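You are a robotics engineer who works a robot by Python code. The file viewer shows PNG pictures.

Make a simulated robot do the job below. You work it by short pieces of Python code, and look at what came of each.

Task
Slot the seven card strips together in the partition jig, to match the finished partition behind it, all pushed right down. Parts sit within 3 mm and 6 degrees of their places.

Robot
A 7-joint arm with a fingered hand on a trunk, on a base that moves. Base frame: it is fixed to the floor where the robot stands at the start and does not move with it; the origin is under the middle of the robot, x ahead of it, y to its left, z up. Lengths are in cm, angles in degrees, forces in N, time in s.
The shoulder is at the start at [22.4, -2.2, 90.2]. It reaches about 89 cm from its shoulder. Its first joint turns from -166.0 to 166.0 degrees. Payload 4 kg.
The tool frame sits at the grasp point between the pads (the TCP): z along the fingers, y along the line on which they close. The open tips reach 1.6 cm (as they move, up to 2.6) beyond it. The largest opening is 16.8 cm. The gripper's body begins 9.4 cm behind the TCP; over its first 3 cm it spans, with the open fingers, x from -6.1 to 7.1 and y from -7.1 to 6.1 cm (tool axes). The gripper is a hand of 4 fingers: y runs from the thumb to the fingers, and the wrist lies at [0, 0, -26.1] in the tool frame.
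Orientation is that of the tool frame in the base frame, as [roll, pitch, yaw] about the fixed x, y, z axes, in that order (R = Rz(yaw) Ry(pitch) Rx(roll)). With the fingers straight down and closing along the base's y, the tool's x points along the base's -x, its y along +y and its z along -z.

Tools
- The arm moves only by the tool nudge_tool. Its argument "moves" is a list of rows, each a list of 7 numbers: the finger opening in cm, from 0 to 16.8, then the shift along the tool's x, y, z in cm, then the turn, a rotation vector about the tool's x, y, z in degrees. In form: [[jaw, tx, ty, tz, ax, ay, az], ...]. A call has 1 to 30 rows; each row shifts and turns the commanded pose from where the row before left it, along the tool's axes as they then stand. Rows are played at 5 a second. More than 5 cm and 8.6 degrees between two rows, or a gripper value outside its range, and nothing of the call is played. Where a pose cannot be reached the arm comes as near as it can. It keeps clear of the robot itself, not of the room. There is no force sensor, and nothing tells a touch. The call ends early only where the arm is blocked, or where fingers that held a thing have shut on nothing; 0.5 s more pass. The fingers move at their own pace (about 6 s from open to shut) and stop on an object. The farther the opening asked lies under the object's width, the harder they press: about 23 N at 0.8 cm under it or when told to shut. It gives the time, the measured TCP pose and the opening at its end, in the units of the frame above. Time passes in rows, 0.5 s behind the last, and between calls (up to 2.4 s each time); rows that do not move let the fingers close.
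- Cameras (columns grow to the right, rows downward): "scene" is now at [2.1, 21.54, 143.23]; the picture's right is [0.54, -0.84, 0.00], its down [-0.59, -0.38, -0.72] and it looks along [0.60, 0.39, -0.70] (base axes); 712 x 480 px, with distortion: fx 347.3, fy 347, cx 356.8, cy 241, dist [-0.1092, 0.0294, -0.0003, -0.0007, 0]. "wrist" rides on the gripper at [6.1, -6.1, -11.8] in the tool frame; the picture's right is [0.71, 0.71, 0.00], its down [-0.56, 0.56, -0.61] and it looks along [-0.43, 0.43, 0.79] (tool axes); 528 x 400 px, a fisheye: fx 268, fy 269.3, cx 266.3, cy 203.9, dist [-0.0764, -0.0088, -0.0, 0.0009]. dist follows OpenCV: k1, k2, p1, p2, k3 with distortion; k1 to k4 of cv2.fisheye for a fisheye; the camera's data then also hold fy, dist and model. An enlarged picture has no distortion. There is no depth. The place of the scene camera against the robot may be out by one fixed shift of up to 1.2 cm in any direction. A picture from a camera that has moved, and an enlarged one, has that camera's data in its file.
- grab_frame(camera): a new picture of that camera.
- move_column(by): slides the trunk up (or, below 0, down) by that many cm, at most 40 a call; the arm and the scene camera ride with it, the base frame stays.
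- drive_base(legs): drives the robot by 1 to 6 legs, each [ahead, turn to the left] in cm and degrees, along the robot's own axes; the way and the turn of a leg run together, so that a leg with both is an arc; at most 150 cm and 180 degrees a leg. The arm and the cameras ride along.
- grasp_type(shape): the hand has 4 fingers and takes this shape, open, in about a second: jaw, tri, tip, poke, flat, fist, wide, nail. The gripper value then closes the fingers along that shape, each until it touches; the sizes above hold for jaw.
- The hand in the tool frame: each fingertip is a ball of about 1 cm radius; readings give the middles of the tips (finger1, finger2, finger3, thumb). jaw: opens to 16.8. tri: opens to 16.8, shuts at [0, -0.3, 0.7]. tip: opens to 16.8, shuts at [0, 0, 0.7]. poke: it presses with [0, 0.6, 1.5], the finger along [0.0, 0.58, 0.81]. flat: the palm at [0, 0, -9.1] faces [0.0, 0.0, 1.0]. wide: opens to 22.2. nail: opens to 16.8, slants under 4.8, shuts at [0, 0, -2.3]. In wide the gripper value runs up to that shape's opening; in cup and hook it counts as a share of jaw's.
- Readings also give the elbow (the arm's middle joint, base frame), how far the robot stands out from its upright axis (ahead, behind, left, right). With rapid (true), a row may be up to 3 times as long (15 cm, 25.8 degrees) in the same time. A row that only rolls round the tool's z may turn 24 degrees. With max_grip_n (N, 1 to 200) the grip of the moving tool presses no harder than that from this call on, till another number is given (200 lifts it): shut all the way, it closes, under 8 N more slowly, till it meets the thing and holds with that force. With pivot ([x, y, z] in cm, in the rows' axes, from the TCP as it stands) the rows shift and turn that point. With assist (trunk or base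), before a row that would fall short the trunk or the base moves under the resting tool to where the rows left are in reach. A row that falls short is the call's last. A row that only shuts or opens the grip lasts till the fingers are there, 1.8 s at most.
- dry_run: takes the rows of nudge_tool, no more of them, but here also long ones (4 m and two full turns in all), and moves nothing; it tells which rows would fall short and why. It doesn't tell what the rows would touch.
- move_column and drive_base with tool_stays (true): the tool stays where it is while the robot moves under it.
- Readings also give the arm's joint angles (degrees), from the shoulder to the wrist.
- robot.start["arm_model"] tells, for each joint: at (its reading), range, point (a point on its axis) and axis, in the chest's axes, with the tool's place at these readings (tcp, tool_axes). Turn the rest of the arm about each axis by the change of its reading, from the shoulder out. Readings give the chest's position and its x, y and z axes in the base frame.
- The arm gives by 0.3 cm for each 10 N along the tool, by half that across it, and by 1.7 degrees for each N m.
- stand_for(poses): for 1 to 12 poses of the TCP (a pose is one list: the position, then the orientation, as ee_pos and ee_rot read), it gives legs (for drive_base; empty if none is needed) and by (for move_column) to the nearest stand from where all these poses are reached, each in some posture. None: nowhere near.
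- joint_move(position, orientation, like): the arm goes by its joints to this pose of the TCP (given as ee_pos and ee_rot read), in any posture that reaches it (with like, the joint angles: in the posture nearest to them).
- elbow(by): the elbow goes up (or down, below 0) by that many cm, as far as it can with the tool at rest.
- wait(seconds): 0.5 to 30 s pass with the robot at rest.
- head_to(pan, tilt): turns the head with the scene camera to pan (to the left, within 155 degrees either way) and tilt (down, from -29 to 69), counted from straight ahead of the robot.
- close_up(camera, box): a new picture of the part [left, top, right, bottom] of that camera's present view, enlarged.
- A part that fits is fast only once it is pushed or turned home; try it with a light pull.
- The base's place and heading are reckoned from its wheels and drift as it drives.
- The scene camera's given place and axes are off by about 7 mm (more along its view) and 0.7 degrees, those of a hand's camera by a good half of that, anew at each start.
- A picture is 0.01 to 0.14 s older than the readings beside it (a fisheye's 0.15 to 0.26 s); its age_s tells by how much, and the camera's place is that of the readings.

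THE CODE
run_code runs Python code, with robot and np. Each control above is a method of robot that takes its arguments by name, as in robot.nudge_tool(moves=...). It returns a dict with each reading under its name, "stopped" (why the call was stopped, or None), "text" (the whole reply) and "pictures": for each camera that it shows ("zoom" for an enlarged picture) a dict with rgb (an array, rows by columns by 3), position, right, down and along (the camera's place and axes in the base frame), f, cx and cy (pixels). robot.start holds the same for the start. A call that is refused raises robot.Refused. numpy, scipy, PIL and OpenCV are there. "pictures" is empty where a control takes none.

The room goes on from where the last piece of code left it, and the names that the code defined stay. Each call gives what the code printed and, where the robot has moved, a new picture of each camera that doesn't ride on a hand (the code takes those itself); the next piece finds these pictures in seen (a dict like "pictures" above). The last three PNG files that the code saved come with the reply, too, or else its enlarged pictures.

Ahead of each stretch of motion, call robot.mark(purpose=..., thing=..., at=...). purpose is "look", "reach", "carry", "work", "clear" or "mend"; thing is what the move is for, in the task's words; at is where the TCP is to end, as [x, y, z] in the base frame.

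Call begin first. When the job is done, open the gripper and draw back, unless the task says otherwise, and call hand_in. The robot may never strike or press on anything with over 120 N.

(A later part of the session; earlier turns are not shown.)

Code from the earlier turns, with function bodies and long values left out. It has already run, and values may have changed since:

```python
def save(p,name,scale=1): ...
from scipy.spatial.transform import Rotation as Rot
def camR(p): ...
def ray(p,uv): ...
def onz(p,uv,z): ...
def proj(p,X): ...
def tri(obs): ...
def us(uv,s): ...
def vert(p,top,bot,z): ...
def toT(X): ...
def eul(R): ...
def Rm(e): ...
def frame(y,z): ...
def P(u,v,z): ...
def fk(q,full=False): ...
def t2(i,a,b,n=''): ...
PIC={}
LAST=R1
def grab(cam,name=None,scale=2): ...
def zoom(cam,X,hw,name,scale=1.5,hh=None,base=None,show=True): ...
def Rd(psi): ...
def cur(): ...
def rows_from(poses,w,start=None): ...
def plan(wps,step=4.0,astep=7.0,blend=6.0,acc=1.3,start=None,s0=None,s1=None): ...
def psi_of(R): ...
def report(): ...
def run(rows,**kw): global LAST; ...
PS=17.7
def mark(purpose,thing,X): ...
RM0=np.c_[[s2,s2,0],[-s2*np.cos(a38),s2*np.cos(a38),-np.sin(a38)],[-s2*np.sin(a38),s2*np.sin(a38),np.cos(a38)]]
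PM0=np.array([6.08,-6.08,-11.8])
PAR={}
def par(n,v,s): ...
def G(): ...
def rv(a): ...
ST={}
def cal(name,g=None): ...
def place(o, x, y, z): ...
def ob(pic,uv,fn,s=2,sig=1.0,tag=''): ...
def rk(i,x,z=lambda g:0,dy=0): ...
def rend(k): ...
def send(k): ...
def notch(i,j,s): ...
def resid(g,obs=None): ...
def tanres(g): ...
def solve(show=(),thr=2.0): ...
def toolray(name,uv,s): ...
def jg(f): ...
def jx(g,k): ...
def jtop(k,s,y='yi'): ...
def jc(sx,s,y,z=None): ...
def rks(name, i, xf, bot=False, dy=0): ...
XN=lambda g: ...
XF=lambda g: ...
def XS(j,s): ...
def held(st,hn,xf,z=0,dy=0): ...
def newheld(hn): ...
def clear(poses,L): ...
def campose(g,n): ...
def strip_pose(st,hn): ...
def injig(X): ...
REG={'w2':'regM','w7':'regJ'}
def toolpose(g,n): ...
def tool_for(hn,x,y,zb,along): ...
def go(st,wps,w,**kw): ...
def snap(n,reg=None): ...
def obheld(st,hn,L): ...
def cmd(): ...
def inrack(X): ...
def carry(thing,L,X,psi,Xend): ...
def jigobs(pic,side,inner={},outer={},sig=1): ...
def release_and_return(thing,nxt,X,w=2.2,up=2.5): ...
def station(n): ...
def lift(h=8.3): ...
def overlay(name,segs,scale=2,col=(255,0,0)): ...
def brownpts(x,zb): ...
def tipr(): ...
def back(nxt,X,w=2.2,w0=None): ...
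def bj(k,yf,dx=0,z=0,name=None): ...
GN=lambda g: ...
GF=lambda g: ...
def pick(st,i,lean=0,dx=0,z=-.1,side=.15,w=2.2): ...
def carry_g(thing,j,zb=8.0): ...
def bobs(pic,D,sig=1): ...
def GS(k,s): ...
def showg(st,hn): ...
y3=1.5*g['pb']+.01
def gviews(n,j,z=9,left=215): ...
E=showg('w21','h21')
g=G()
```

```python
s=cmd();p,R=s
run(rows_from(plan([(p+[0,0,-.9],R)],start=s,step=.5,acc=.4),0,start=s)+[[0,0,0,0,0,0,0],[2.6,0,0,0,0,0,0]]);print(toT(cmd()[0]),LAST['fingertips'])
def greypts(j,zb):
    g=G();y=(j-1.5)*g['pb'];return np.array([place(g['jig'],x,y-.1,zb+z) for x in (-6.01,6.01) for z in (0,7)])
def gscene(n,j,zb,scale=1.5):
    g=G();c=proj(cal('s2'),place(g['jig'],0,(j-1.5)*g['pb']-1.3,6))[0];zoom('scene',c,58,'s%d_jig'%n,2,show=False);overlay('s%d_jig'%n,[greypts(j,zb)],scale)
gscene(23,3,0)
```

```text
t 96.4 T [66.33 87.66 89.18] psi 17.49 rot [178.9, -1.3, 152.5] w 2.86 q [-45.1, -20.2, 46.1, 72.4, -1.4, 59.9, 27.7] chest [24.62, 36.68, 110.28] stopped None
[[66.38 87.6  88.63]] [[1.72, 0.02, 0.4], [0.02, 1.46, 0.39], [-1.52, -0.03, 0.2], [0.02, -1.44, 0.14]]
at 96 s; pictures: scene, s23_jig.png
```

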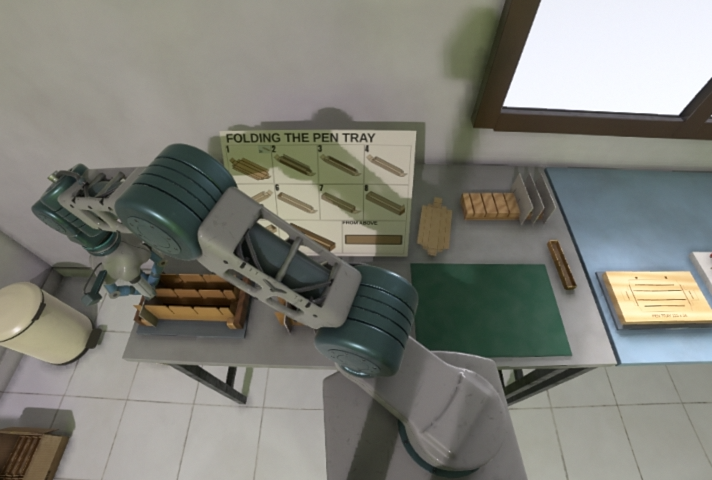

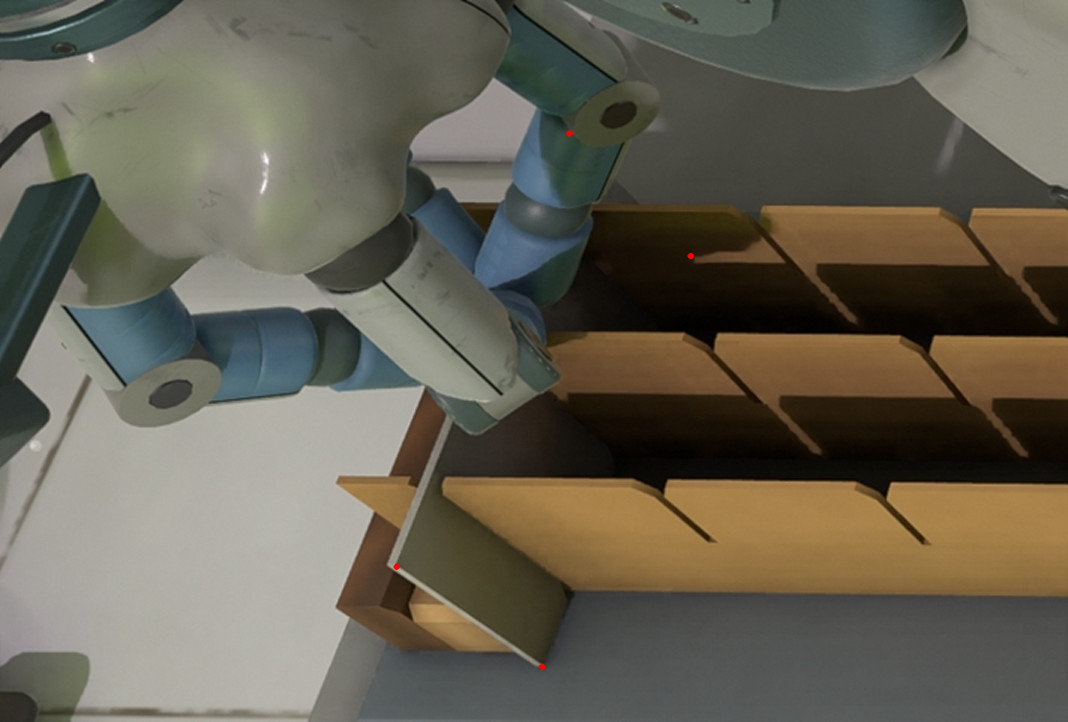

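```python
W=snap(23,'regG');zoom('wrist',(250,165),108,'w23_b',2,hh=108)
```

```text
at 96 s; pictures: w23_b.png
```

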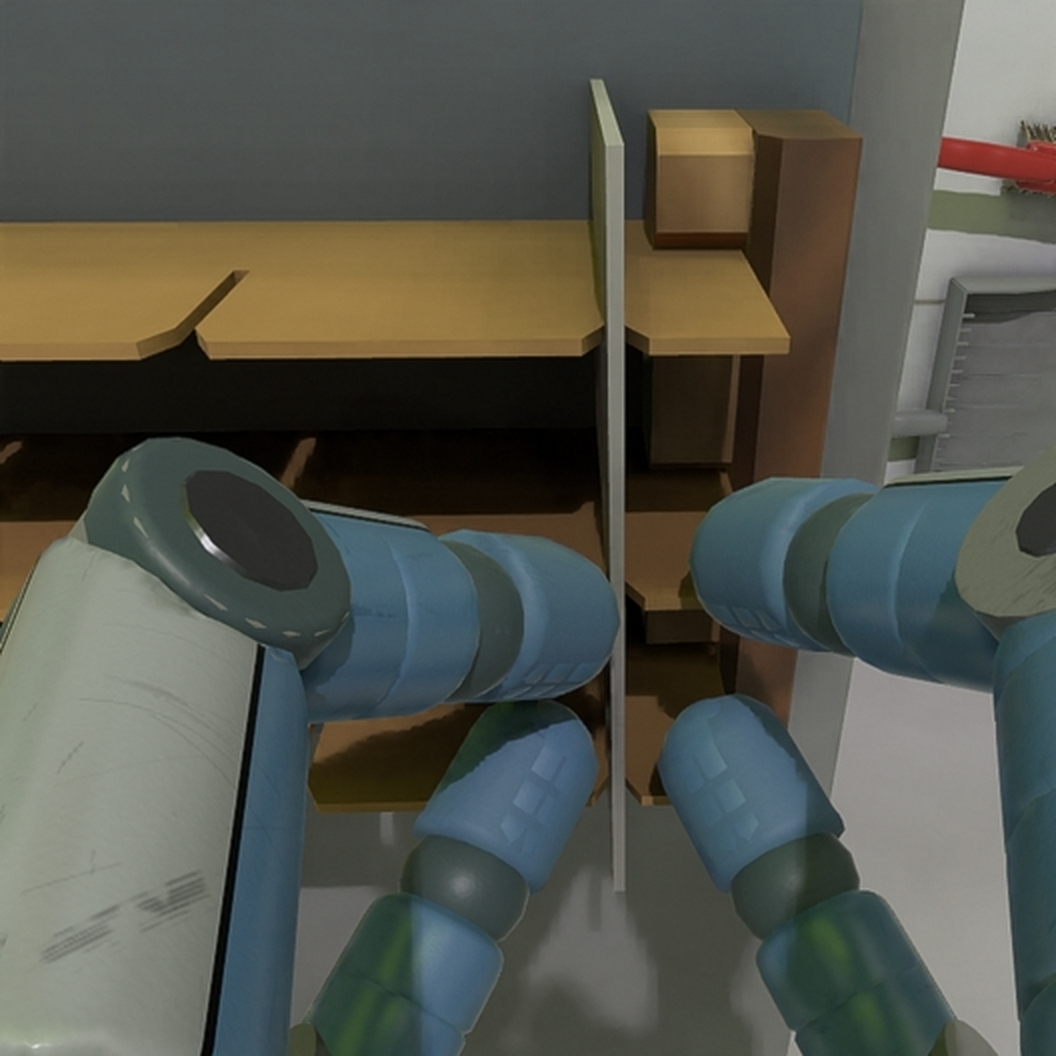

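```python
PAR['st_w23'][2]=np.array([.4]*3+[.3]*3)
for k in range(3): par('C%d'%k,[0,0],np.array([.3,.15]))
BN='C'
def bobs(pic,D,sig=1):
    for (k,j,s),uv in D.items(): ob(pic,uv,bj(k,XF if j==4 else XN if j==-1 else XS(j,s),.1,name=BN+str(k)),tag=str((k,j,s)),sig=sig)
bobs('w23_b',{(0,4,0):(789,353),(0,3,-1):(583,355),(0,3,1):(647,354),(0,2,1):(212,358),(0,2,-1):(141,359),(1,3,1):(646,613),(2,2,1):(318,812),(2,3,1):(642,807)})
jigobs('w23_b',1,{0:(658,155),1:(655,234)},{0:(753,154)});ob('w23_b',(649,110),jc(-1,1,'yi'));ob('w23_b',(822,110),jc(-1,1,'yo'))
newheld('h23');obheld('w23','h23',[('w23_b',(615,147),GN,0,0),('w23_b',(597,79),GN,1,0),('w23_b',(618.5,890),GF,0,0)])
solve(['h23','st_w23','C0','C1','C2'],thr=2.5);E=showg('w23','h23');print('tool',injig(toolpose(G(),'w23')[0]))
assert E[:,2].max()<.25
mark('clear','first short card strip',cur()[0]+[0,0,5])
g=G();back('second short card strip',place(g['rack'],0,-g['rack'][4]+.05,2.6),w0=2.6);print(LAST['fingertips'])
W=snap(24)
zoom('scene',(192,292),66,'s24_jig',2);zoom('wrist',(215,150),95,'w24_a',2,hh=95)
```

```text
its 3 rms 0.47 bad [('w6_a', 'held', [0.2, -3.1])]
h23 [-0.21, -0.167, -2.152, -2.409, 0.167, 0.286] +- [0.07, 0.03, 0.13, 0.34, 0.27, 0.24]
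st_w23 [0.155, 0.294, 0.095, 0.032, -0.06, -0.19] +- [0.09, 0.09, 0.1, 0.25, 0.26, 0.18]
C0 [-0.002, -0.011] +- [0.03, 0.03]
C1 [-0.024, 0.01] +- [0.05, 0.04]
C2 [-0.001, -0.006] +- [0.05, 0.04]
[[-3.82  8.26  6.99]
 [ 3.8   8.29  6.95]]
[[-3.85  8.17  0.01]
 [ 3.77  8.2  -0.03]]
tool [[0.21 8.38 9.13]]
28 (np.float64(9.8), np.float64(12.2)) every row is in reach
fingertips at the 
t 102.6 T [95.17 -0.5  89.57] psi 18.80 rot [-179.8, 0.0, 153.8] w 2.11 q [41.3, -10.7, 39.2, 83.9, 0.3, 57.0, -71.1] chest [24.67, 36.82, 110.08] stopped None
[[95.3  -0.42 89.98]] 18.94173549771224
[[1.92, 0.04, 0.77], [-0.04, 1.99, 0.6], [-2.02, -0.01, 0.57], [-0.04, -2.08, 0.67]]
at 103 s; pictures: scene, s24_jig.png, w24_a.png
```

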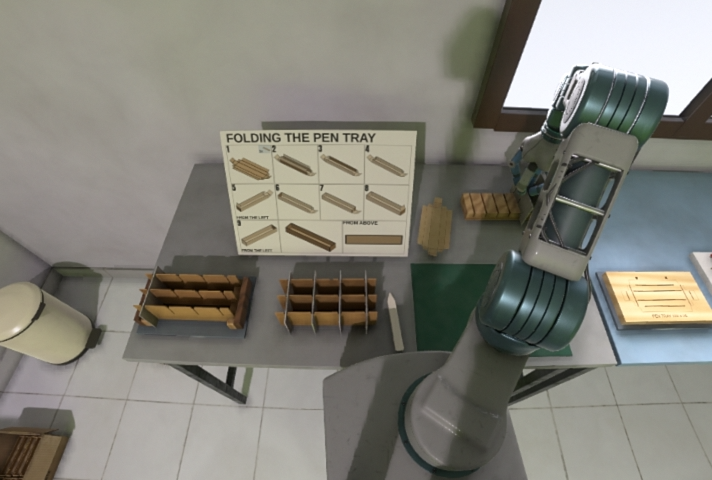

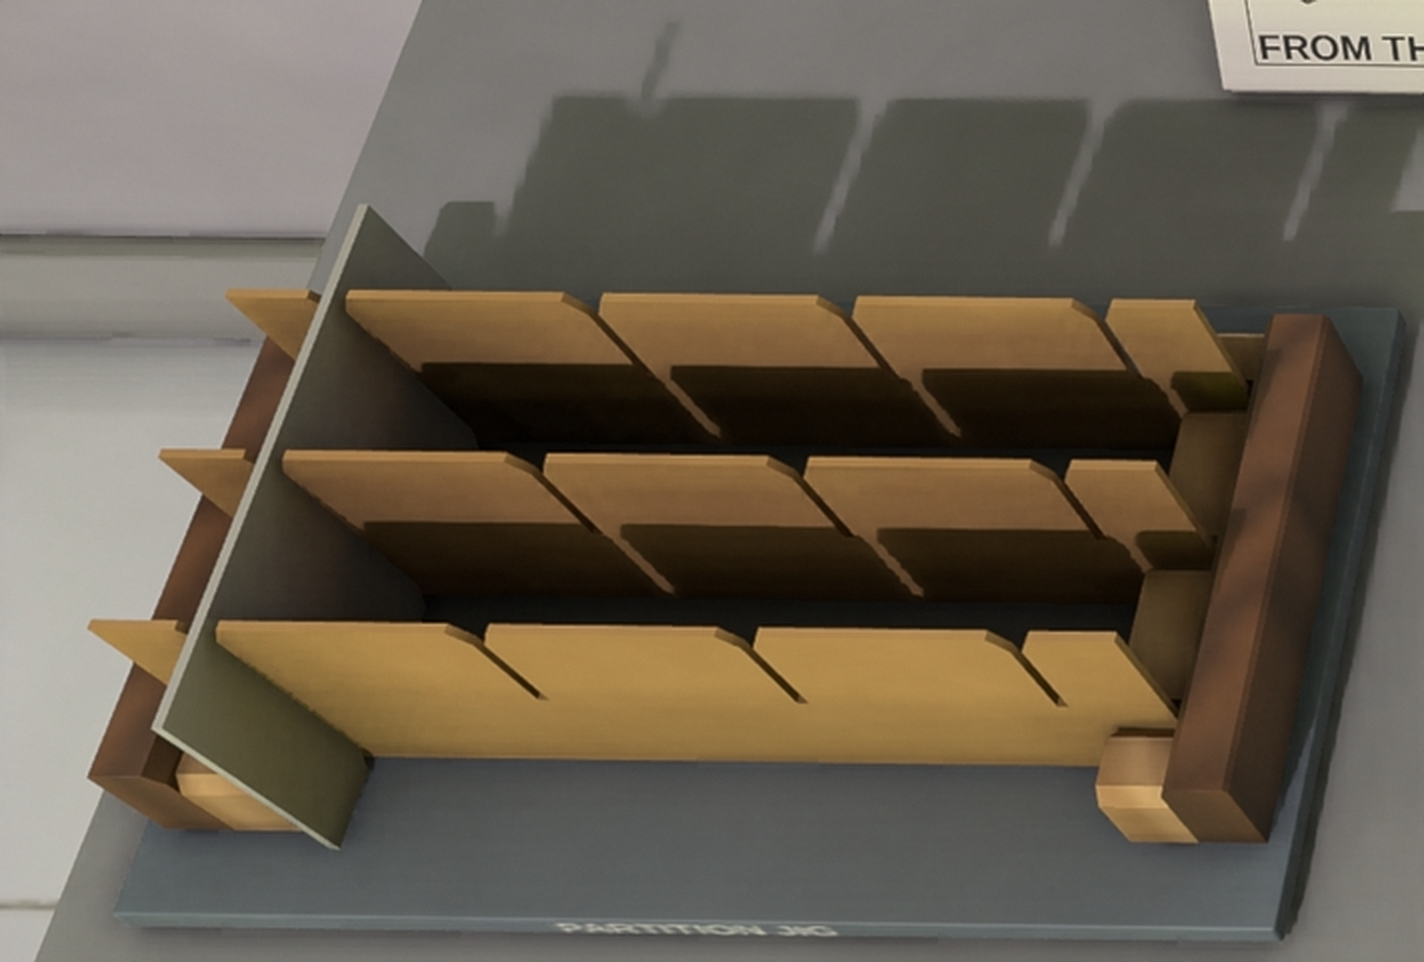

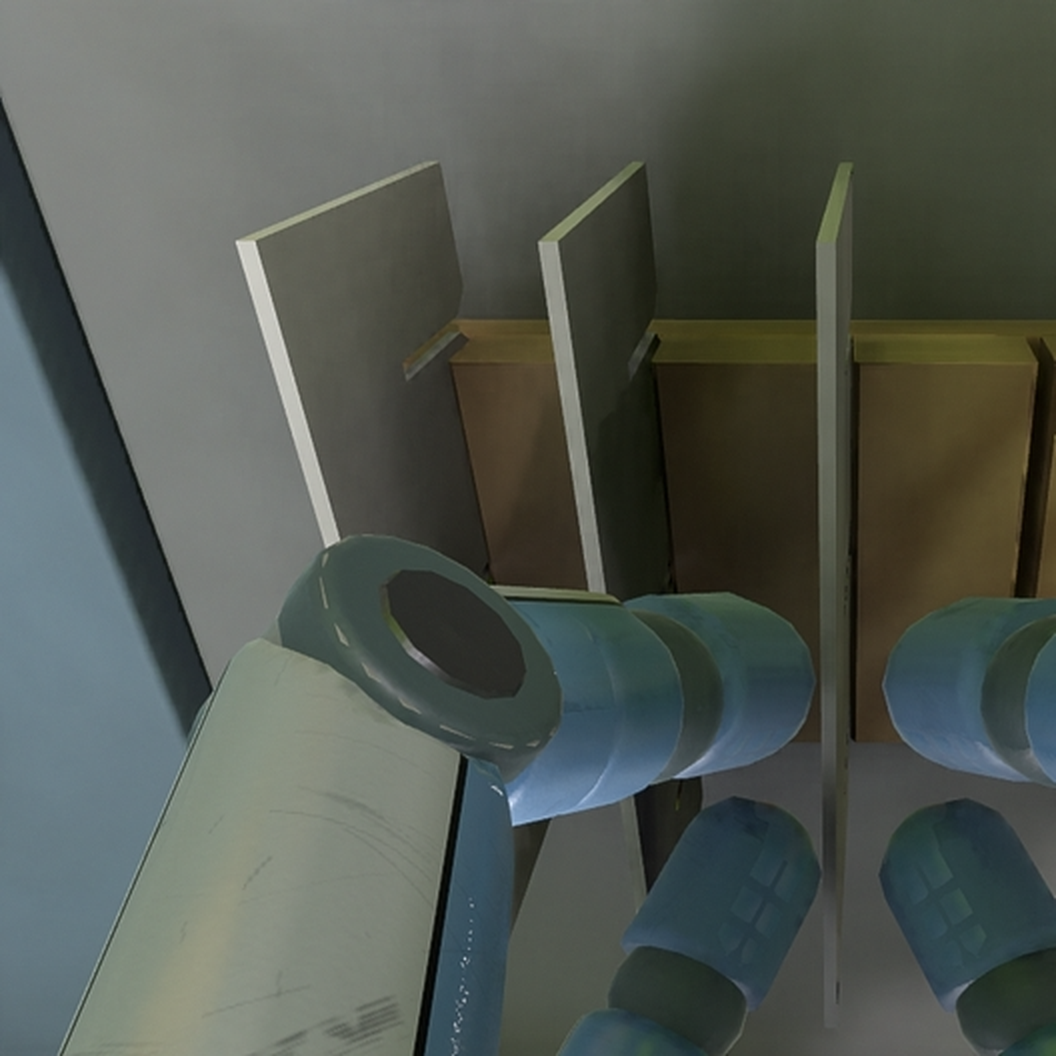

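```python
par('r4',[0,0,0,0],np.array([.2,.4,.2,.5]))
for k,uv in dict(g2n=(547,241),g3n=(245,240),g2nb=(639,162),g3nb=(434,162)).items(): ob('w24_a',uv,rend(k),tag=k)
ob('w24_a',(826,241),rks('r4',4,GN));ob('w24_a',(846,163),rks('r4',4,GN,True));ob('w24_a',(829.5,1028),rks('r4',4,GF))
solve(['r4','st_w24'],thr=2.5)
p,R=toolpose(G(),'w24');print(inrack(p),psi_of(R),eul(R),inrack(cmd()[0]))
def eff(st,k=.35):
    # where the tool would truly be if most of its present lag behind the command were gone
    p,R=toolpose(G(),st);pc,Rc=cmd();pm,Rm_=ST[st]
    return p+(1-k)*(pc-pm),Rot.from_rotvec((1-k)*Rot.from_matrix(Rc@Rm_.T).as_rotvec()).as_matrix()@R
def pick(st,i,lean=0,dx=0,z=-.05,side=.1,w=2.2):
    g=G();R=Rd(PS+g['rack'][3]);y=(3-i)*g['rack'][4]
    wps=[(place(g['rack'],dx,y+lean+.15,1.8),R),(place(g['rack'],dx,y+lean+.2,.8),R),(place(g['rack'],dx,y+side,z),R)]
    s=eff(st);poses=plan(wps,start=s,step=.8,acc=.5,blend=.4)
    rows=rows_from(poses,w,start=s)+[[w,0,0,0,0,0,0],[0,0,0,0,0,0,0],[0,0,0,0,0,0,0]]
    run(rows);print(inrack(cur()[0]),LAST['fingertips'])
pick('w24',4,lean=G()['r4'][1],dx=-.05)
g=G();mark('carry','second short card strip',place(g['jig'],0,.5*g['pb'],9))
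lift()
zoom('wrist',(262,175),110,'wx_d',1.2,hh=110)
```

```text
its 3 rms 0.47 bad [('w6_a', 'held', [0.2, -3.1])]
r4 [-0.0, -0.252, 0.008, -0.106] +- [0.02, 0.03, 0.04, 0.21]
st_w24 [0.047, 0.038, -0.056, -0.023, 0.012, 0.01] +- [0.05, 0.05, 0.06, 0.1, 0.1, 0.11]
[[-0.06 -3.17  2.15]] 18.82460355729182 [-179.78   -0.05  153.82] [[-0.03 -3.11  2.41]]
t 105.3 T [95.18 -0.32 87.29] psi 18.80 rot [-179.8, 0.0, 153.8] w 0.63 q [41.3, -10.8, 41.2, 85.0, 0.3, 53.7, -71.1] chest [24.68, 36.82, 110.08] stopped None
[[-0.11 -3.06 -0.1 ]] [[1.08, 0.04, 0.55], [-0.03, 1.05, 0.49], [-1.02, 0.03, 0.62], [-0.02, -0.95, 0.65]]
t 107.0 T [95.13 -0.36 95.84] psi 18.80 rot [-179.9, 0.1, 153.8] w 0.63 q [40.7, -9.9, 33.5, 80.1, 0.4, 66.4, -71.5] chest [24.66, 36.82, 110.08] stopped None
[[1.08, 0.04, 0.55], [-0.03, 1.05, 0.49], [-1.02, 0.03, 0.62], [-0.02, -0.95, 0.65]]
at 107 s; pictures: scene, wx_d.png
```

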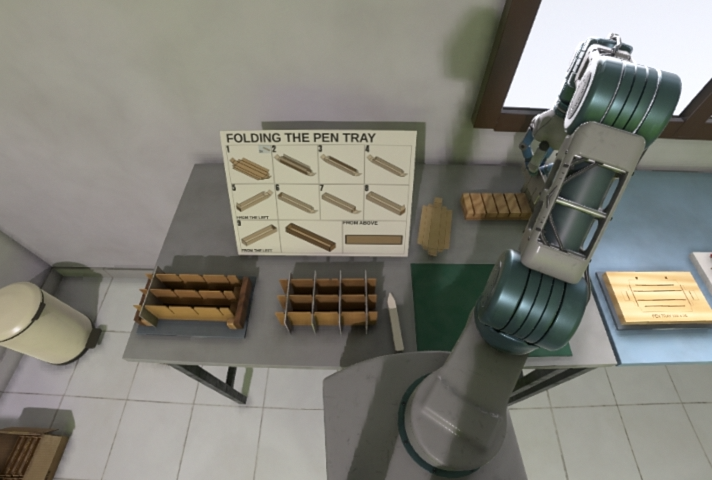

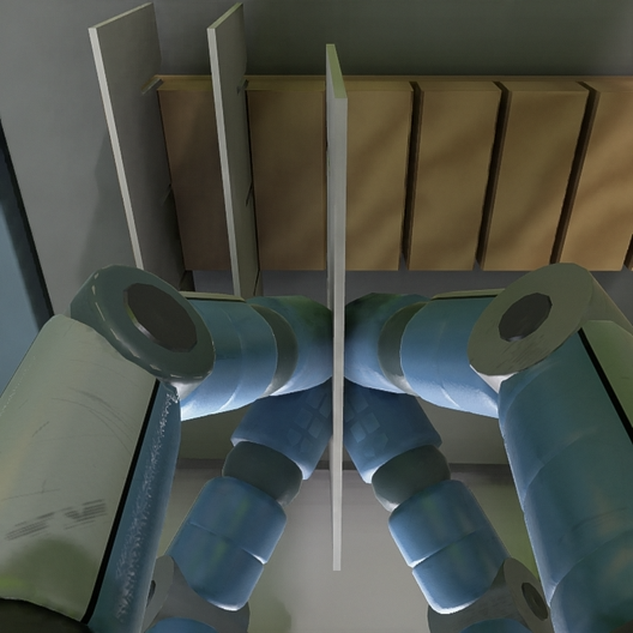

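```python
def carry_g(thing,j,zb=7.9):
    g=G();s=cmd();p,R=s;psi=PS+g['jig'][3];y=(j-1.5)*g['pb']
    PAR['hn']=[np.array([0.05,0.04,.15,-1.3,-.3,0])]*2+[np.ones(6)]
    X,Re=tool_for('hn',0,y,zb,0);X=X-g['regG'][:3];del PAR['hn']
    T=toT(X)[0];v0=toT(p)[0,1]
    poses=plan([(P(78,min(v0+18,18),104),Rd(psi+8)),(P(77,48,104),Rd(psi+8)),(P(T[0]+.3,T[1]-1,T[2]+5),Re),(X,Re)],blend=[11,14,4],step=4.7,s0=1.1,s1=1.1,start=s)
    rows=rows_from(poses,0,start=s);c=clear(poses,12);t=robot.dry_run(moves=rows[:30])['text'];print(len(rows),c,t[:30])
    assert c[0]>4 and c[1]>3 and t.startswith('every')
    mark('carry',thing,place(g['jig'],0,y,9.3)-g['regG'][:3]);run(rows);print(toT(X),psi)
carry_g('second short card strip',2)
gviews(25,2,left=240)
```

```text
24 (np.float64(5.8), np.float64(9.7)) every row is in reach
fingerti
t 112.4 T [66.07 82.3  94.98] psi 17.70 rot [179.2, -1.2, 152.7] w 0.64 q [-40.9, -24.0, 30.9, 86.1, -1.5, 61.7, 27.1] chest [24.67, 36.9, 110.36] stopped None
[[66.25 82.18 94.91]] 17.343001248488974
at 112 s; pictures: scene, w25_b.png, s25_jig.png
```

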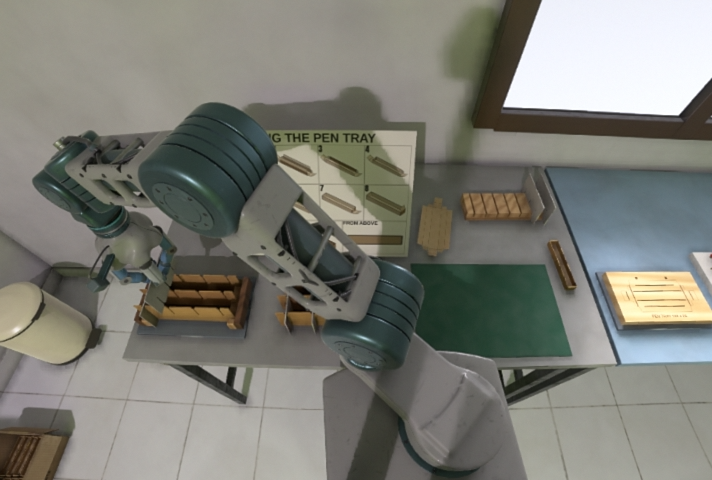

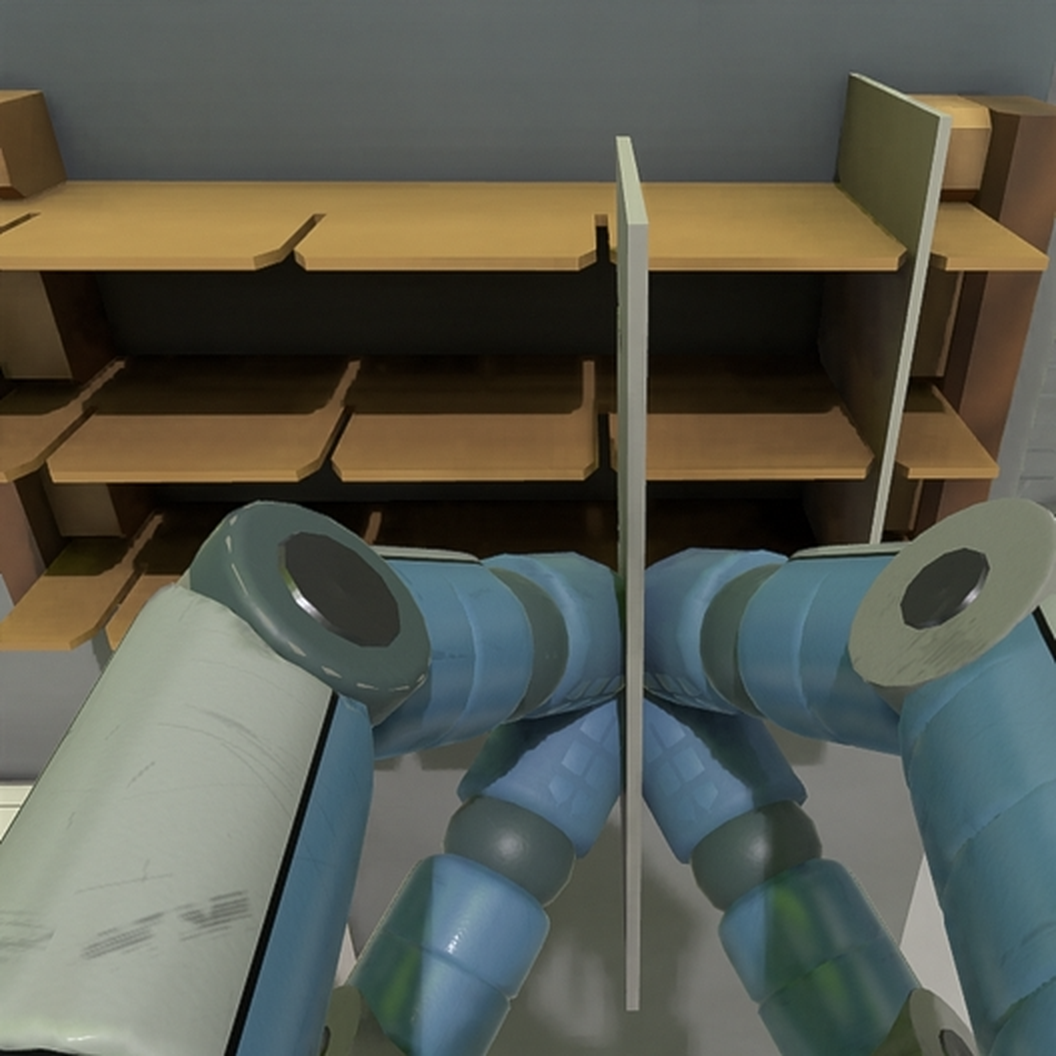

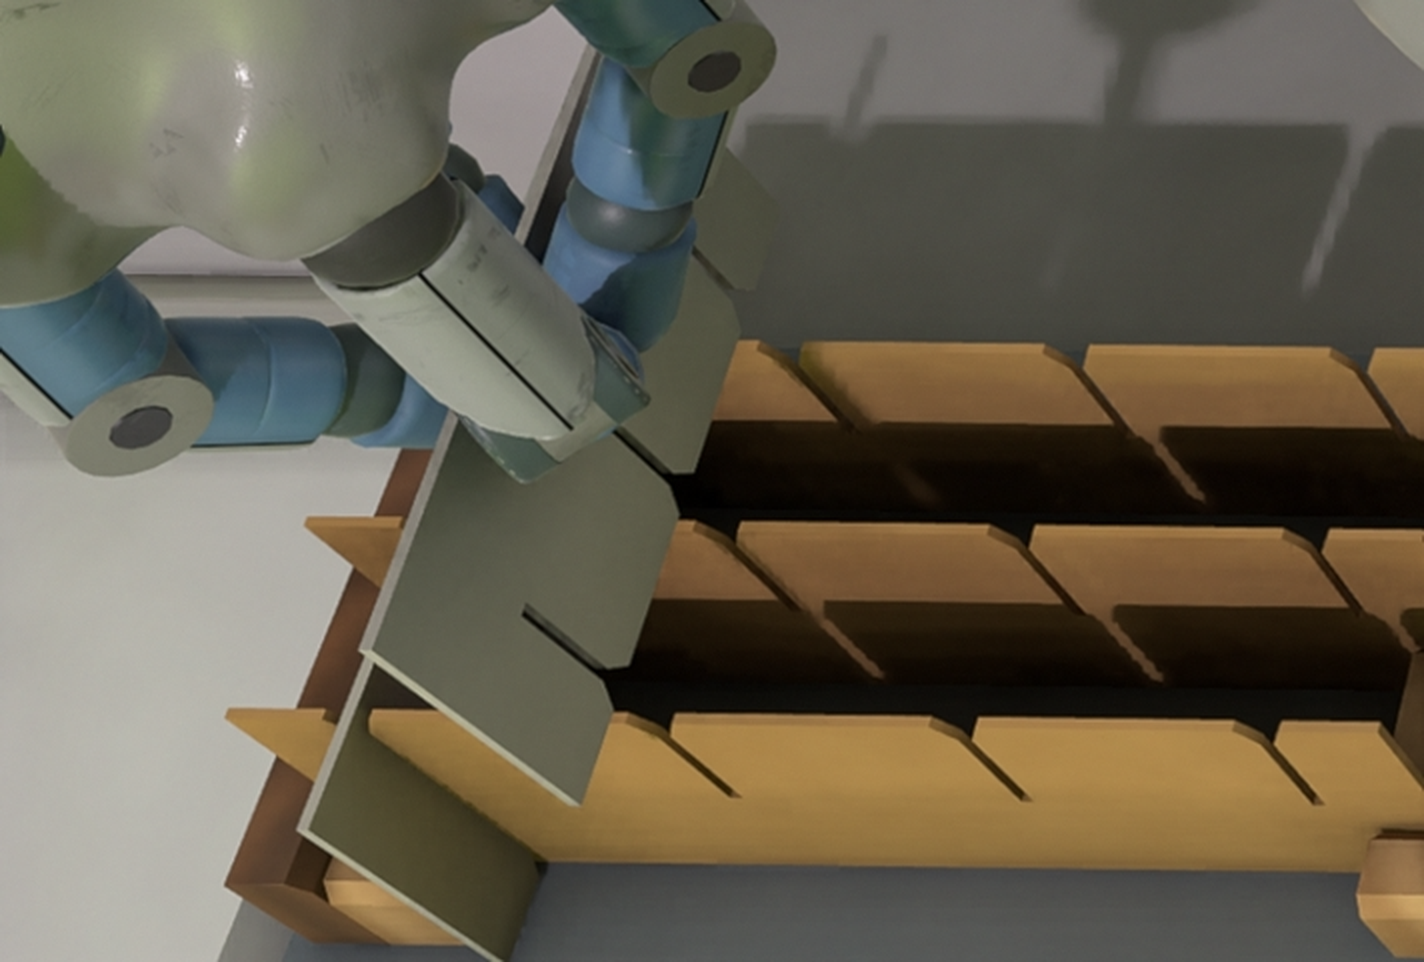

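```python
def campose(g,n):
    if n[0]=='w':
        p,R=toolpose(g,n);m=g['mount'];return p+R@(PM0+m[:3]),R@RM0@rv(m[3:])
    d=g['scene'];e=g.get('sc_'+n,np.zeros(3));q=PIC.get(n+'_jig',PIC['s2'])
    return q['position']+d[:3],camR(q)@rv(d[3:]+e)
def gfit(n,wb,wj,wh,sb,sh):
    w='w%d'%n;s='s%d_jig'%n;par('sc_s%d'%n,np.zeros(3),.06);newheld('h%d'%n)
    bobs(w+'_b',wb);bobs(s,sb)
    for a,uv in wj: ob(w+'_b',uv,a,tag='jig')
    F=dict(nt=(GN,0,0),nb=(GN,1,0),ft=(GF,0,0));S=dict(nt=(GN,0,.1),nb=(GN,1,-.1),fb=(GF,1,-.1),m0=(GS(0,1),1,-.1),m1=(GS(1,1),1,-.1),m2=(GS(2,1),1,-.1),k0=(GS(0,-1),1,-.1),k1=(GS(1,-1),1,-.1))
    obheld(w,'h%d'%n,[(w+'_b',uv)+F[k] for k,uv in wh.items()]+[(s,uv)+S[k] for k,uv in sh.items()])
    solve(['h%d'%n,'st_'+w,'C0','C1','C2'],thr=2.5);return showg(w,'h%d'%n)
par('sc_s24',np.zeros(3),.06)
jigobs('s24_jig',-1,{1:(1107,738),3:(1146,572),5:(1185,414)});ob('s24_jig',(1269,843),jc(-1,-1,'yo'));ob('s24_jig',(88,776),jc(-1,1,'yo','hw'))
bobs('s24_jig',{(2,-1,0):(1195,300),(2,0,-1):(1112,299),(2,1,-1):(858,296),(2,2,-1):(604,293),(2,4,0):(229,289),(1,-1,0):(1157,461),(1,0,-1):(1071,460),(1,1,-1):(809,457),(1,2,-1):(548,454),(1,4,0):(162,449),(0,-1,0):(1117,632),(0,0,-1):(1030,631),(0,1,-1):(760,628),(0,2,-1):(490,625),(0,4,0):(91,620)})
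E=gfit(25,{(0,4,0):(1047,270),(0,3,1):(946,270),(0,3,-1):(898,270),(0,2,-1):(580,269),(0,1,1):(304,269),(0,1,-1):(255,269),(1,4,0):(997,478),(1,3,1):(907,478),(1,3,-1):(864,478),(1,2,-1):(584,479),(1,1,1):(342,480),(1,1,-1):(299,481),(1,0,1):(53,482),(1,0,-1):(9,482),(2,0,-1):(70,650)},
  [(jc(-1,-1,'yi'),(42,90)),(jtop(0,1,'yw'),(990,128))],dict(nt=(638,224),nb=(623,137),ft=(632,1010)),
  {(0,2,-1):(675,712),(1,2,-1):(740,521),(2,2,-1):(803,341),(0,1,-1):(979,716),(1,1,-1):(1035,525),(2,1,-1):(1089,345),(0,0,-1):(1282,721),(0,4,0):(228,708),(1,4,0):(307,517)},
  dict(nt=(360,652),nb=(581,804),m0=(629,666),m1=(693,473),m2=(755,290),k0=(613,711),k1=(679,514)))
g=G();y2=.5*g['pb']+np.mean([g['C%d'%k][1] for k in range(3)]);print(y2)
def go2(st,wps,w,k=.6,**kw):
    s=eff(st,k);return rows_from(plan(wps,start=s,**kw),w,start=s)
run(go2('w25',[tool_for('h25',0,y2,7.1,0)],0,k=.8,step=.7,astep=1.2,acc=.4))
gviews(26,2,left=240)
```

```text
its 3 rms 0.46 bad [('w6_a', 'held', [0.2, -3.0])]
h25 [0.164, 0.055, 0.091, -0.853, -1.44, 0.184] +- [0.07, 0.02, 0.12, 0.21, 0.17, 0.19]
st_w25 [0.088, 0.068, -0.034, -0.002, -0.061, -0.009] +- [0.07, 0.07, 0.07, 0.1, 0.1, 0.08]
C0 [0.002, -0.016] +- [0.02, 0.02]
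C1 [0.003, 0.009] +- [0.02, 0.02]
C2 [-0.002, 0.006] +- [0.02, 0.02]
[[-3.74  2.98 14.8 ]
 [ 3.88  3.03 14.97]]
[[-3.59  3.04  7.82]
 [ 4.03  3.1   7.99]]
2.7552788490242524
t 113.5 T [66.15 81.96 94.09] psi 17.01 rot [-179.7, -1.6, 152.0] w 0.64 q [-40.5, -23.4, 31.9, 86.5, -3.3, 61.2, 28.4] chest [24.67, 36.91, 110.36] stopped None
at 114 s; pictures: scene, w26_b.png, s26_jig.png
```

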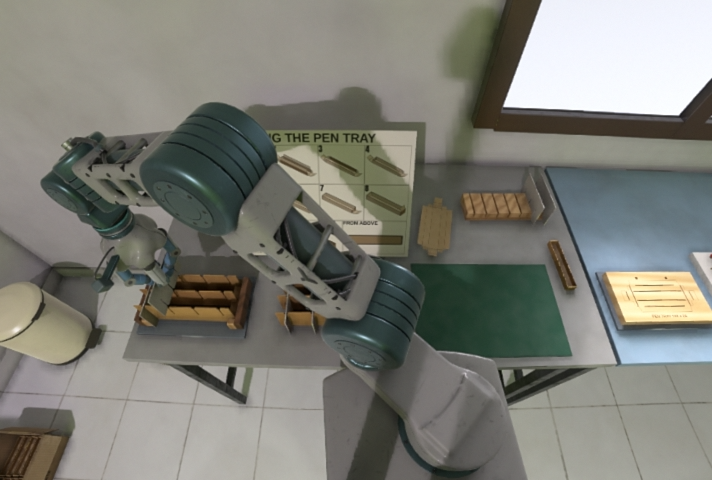

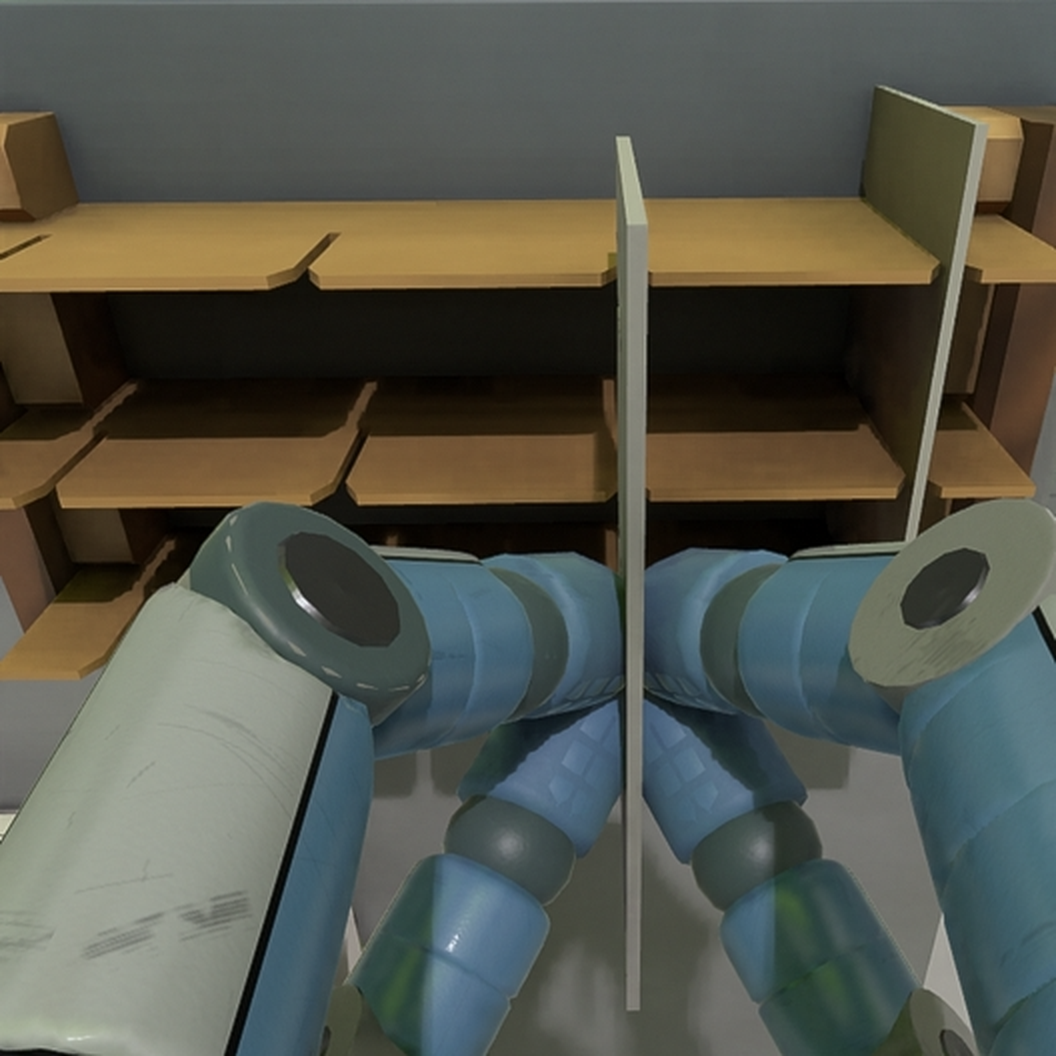

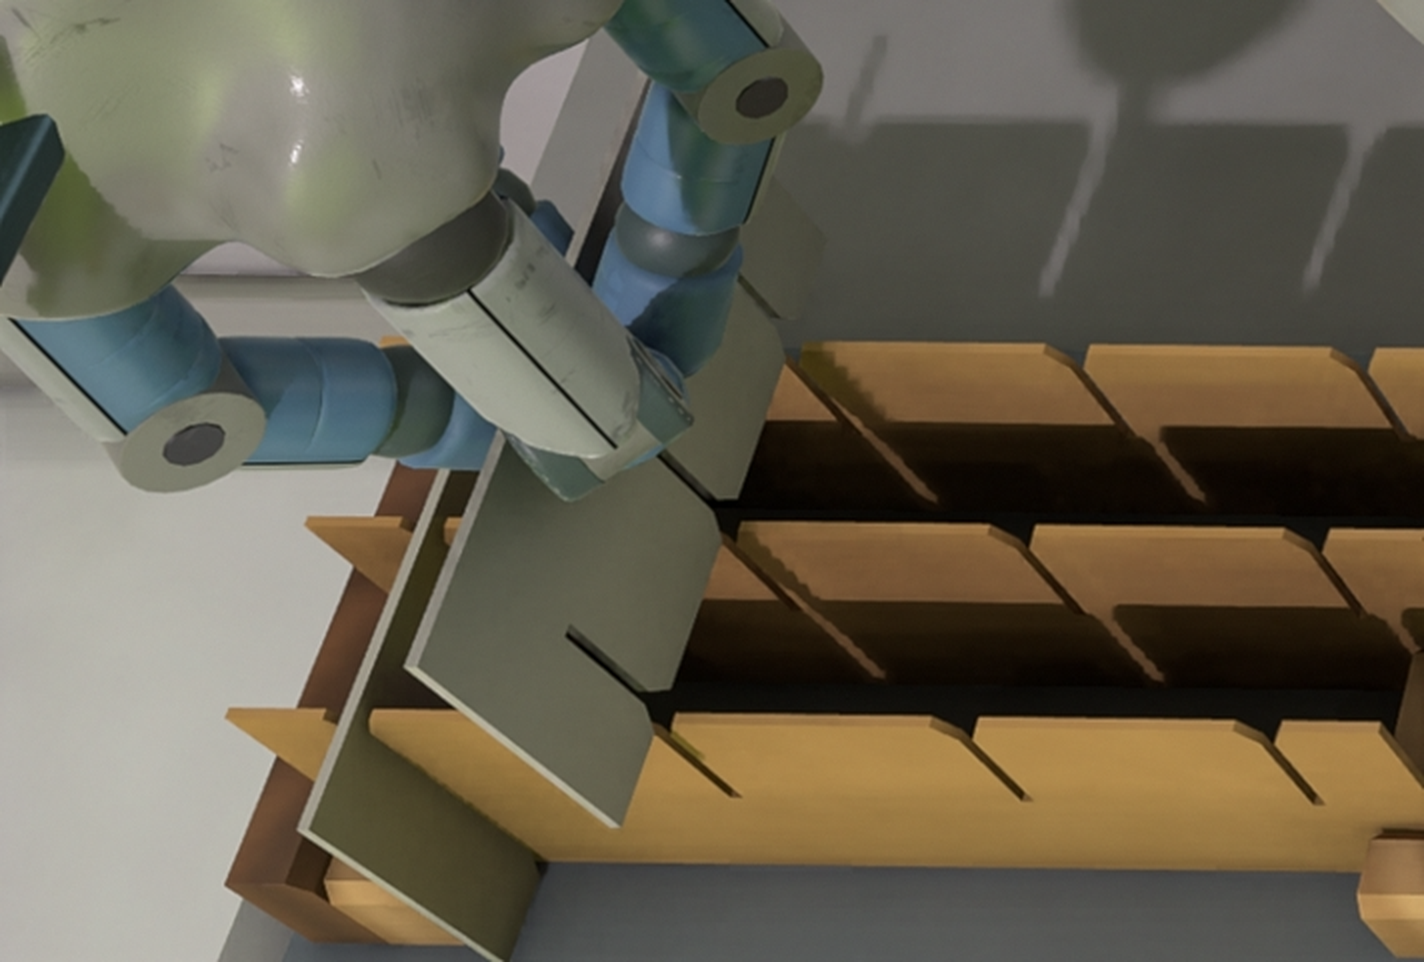

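```python
SB={(0,2,-1):(675,712),(1,2,-1):(740,521),(2,2,-1):(803,341),(0,1,-1):(979,716),(1,1,-1):(1035,525),(2,1,-1):(1089,345),(0,0,-1):(1282,721),(0,4,0):(228,708),(1,4,0):(307,517)}
E=gfit(26,{(0,3,1):(980,283),(0,3,-1):(930,283),(0,2,-1):(601,286),(0,1,1):(319,289),(0,1,-1):(270,289),(1,4,0):(1035,496),(1,3,1):(941,497),(1,3,-1):(896,497),(1,2,-1):(603,501),(1,1,1):(356,504),(1,1,-1):(312,504),(1,0,1):(62,507),(1,0,-1):(18,507),(2,0,-1):(80,679)},
  [(jc(-1,-1,'yi'),(54,112)),(jtop(0,1,'yw'),(1022,139))],dict(nt=(637.5,224),nb=(623,137),ft=(632.5,1010)),SB,
  dict(nt=(406,667),nb=(621,826),m0=(670,688),m1=(737,497),m2=(799,316),k0=(654,733),k1=(721,539)))
def ginsert(n,j,y,E,zb=2.45):
    assert abs(E[:,0].mean())<.2 and np.abs(E[:,1]-y).max()<.2
    h='h%d'%n
    run(go2('w%d'%n,[tool_for(h,0,y,min(6.6,E[:,2].mean()-.4),0),tool_for(h,0,y,zb,0)],0,k=.7,step=.55,astep=1.2,acc=.3,blend=.2))
    print(toT(cmd()[0]));gscene(n+1,j,zb)
ginsert(26,2,y2,E)
```

```text
its 3 rms 0.45 bad [('w6_a', 'held', [0.2, -3.0])]
h26 [0.172, 0.054, 0.053, -0.819, -1.489, 0.272] +- [0.07, 0.02, 0.11, 0.22, 0.17, 0.19]
st_w26 [0.039, 0.016, 0.017, 0.006, -0.05, 0.0] +- [0.06, 0.06, 0.06, 0.1, 0.1, 0.08]
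C0 [0.003, -0.016] +- [0.02, 0.02]
C1 [-0.002, 0.008] +- [0.02, 0.02]
C2 [-0.005, 0.006] +- [0.02, 0.02]
[[-3.67  2.67 13.99]
 [ 3.95  2.65 14.02]]
[[-3.65  2.67  7.  ]
 [ 3.97  2.66  7.03]]
t 116.1 T [65.99 82.26 89.68] psi 17.02 rot [-179.4, -1.6, 152.0] w 0.61 q [-40.3, -23.9, 36.3, 88.8, -3.1, 54.7, 28.3] chest [24.67, 36.91, 110.36] stopped None
[[66.01 82.   89.6 ]]
at 116 s; pictures: scene, s27_jig.png
```

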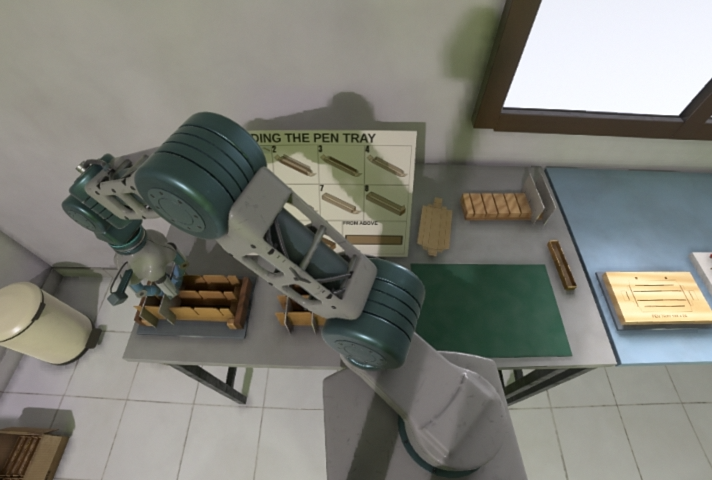

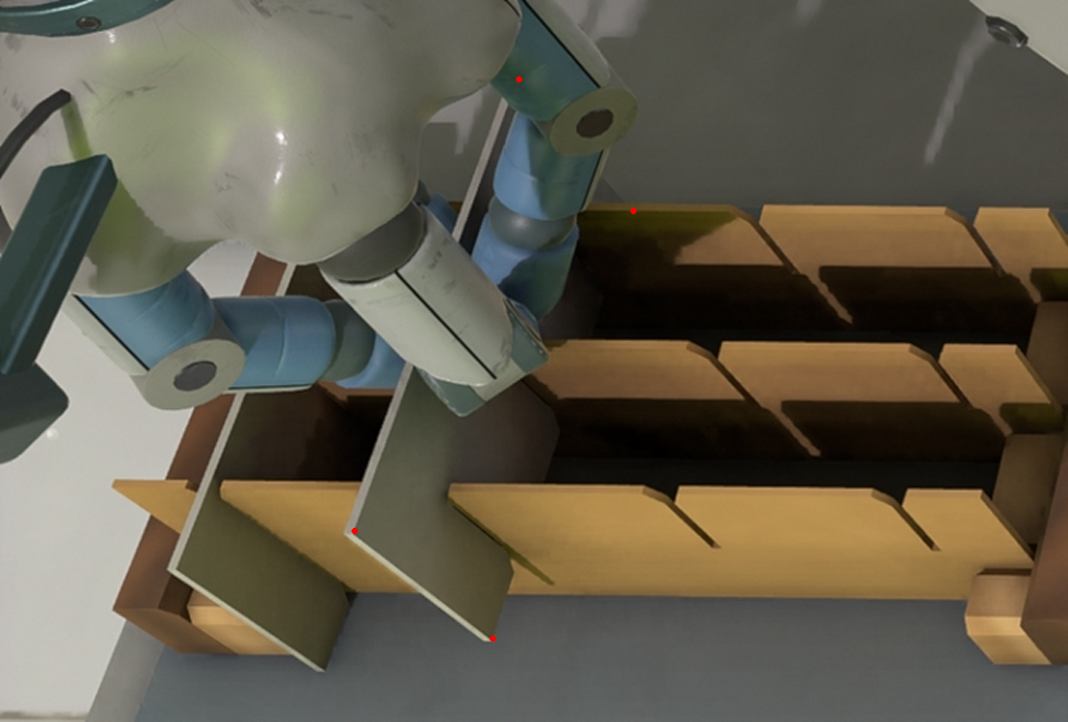

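```python
mark('clear','second short card strip',cur()[0])
run([[2.6,0,0,0,0,0,0],[2.6,0,0,0,0,0,0]]);print(LAST['fingertips']);gscene(28,2,0)
```

```text
t 117.3 T [65.95 81.95 89.63] psi 17.02 rot [-179.4, -1.6, 152.0] w 2.6 q [-40.3, -23.9, 36.2, 89.1, -3.2, 54.4, 28.3] chest [24.67, 36.91, 110.36] stopped None
[[2.34, -0.04, 0.73], [-0.07, 2.26, 0.71], [-2.29, 0.01, 0.61], [0.05, -2.29, 0.77]]
at 117 s; pictures: scene, s28_jig.png
```

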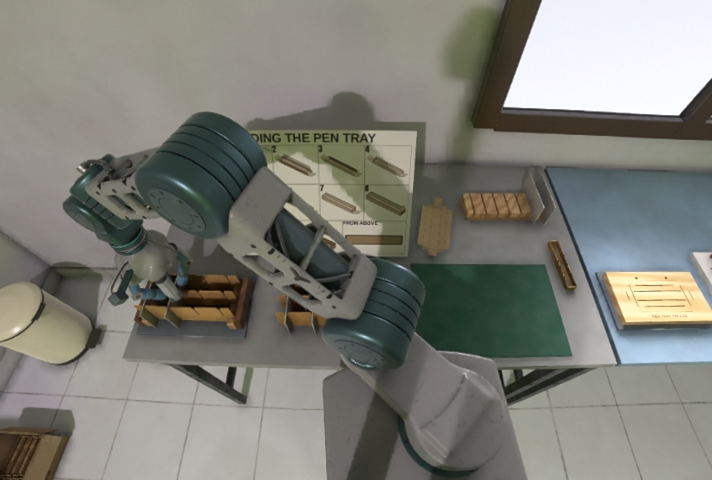

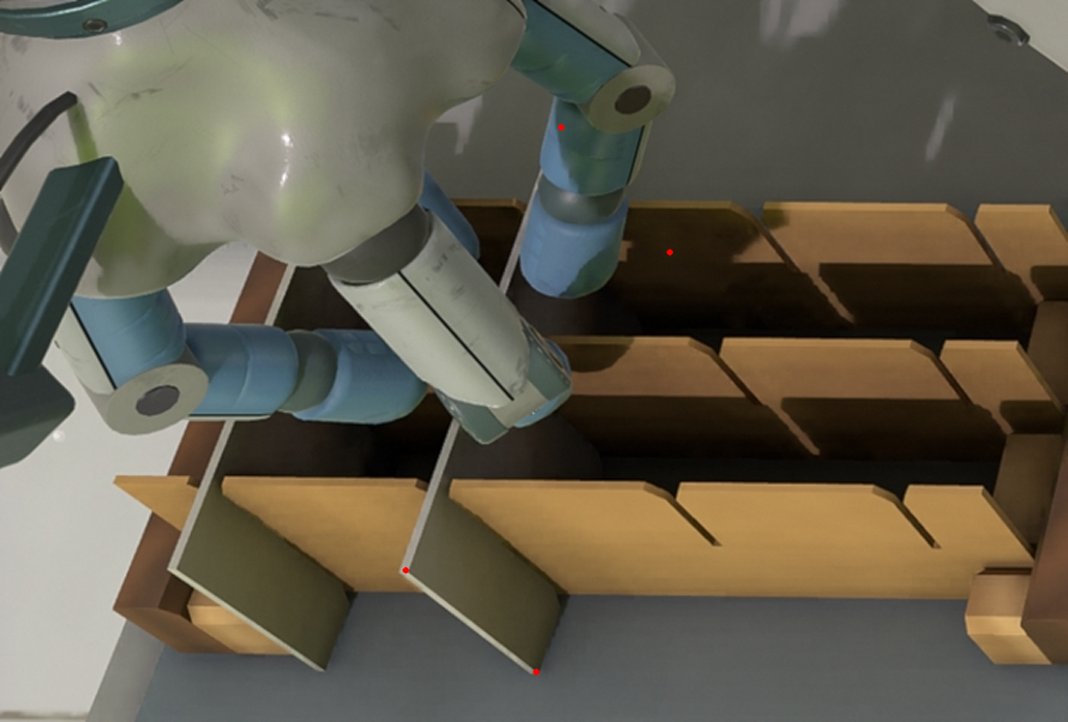

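```python
g=G();back('third short card strip',place(g['rack'],0,-2*g['rack'][4]+.0,2.9),w0=2.6);print(LAST['fingertips'])
W=snap(29)
zoom('wrist',(215,150),95,'w29_a',2,hh=95)
```

```text
27 (np.float64(10.0), np.float64(12.4)) every row is in reach
fingertips at the 
t 123.3 T [95.43 -3.89 90.42] psi 18.60 rot [-179.8, -0.1, 153.6] w 2.26 q [43.9, -10.5, 42.4, 76.8, 0.4, 61.0, -73.9] chest [24.68, 36.88, 110.32] stopped None
[[95.36 -3.67 90.29]] 18.925923499144417
[[1.93, 0.04, 0.65], [0.04, 2.07, 0.73], [-1.98, 0.02, 0.72], [-0.03, -2.1, 0.58]]
at 123 s; pictures: scene, w29_a.png
```

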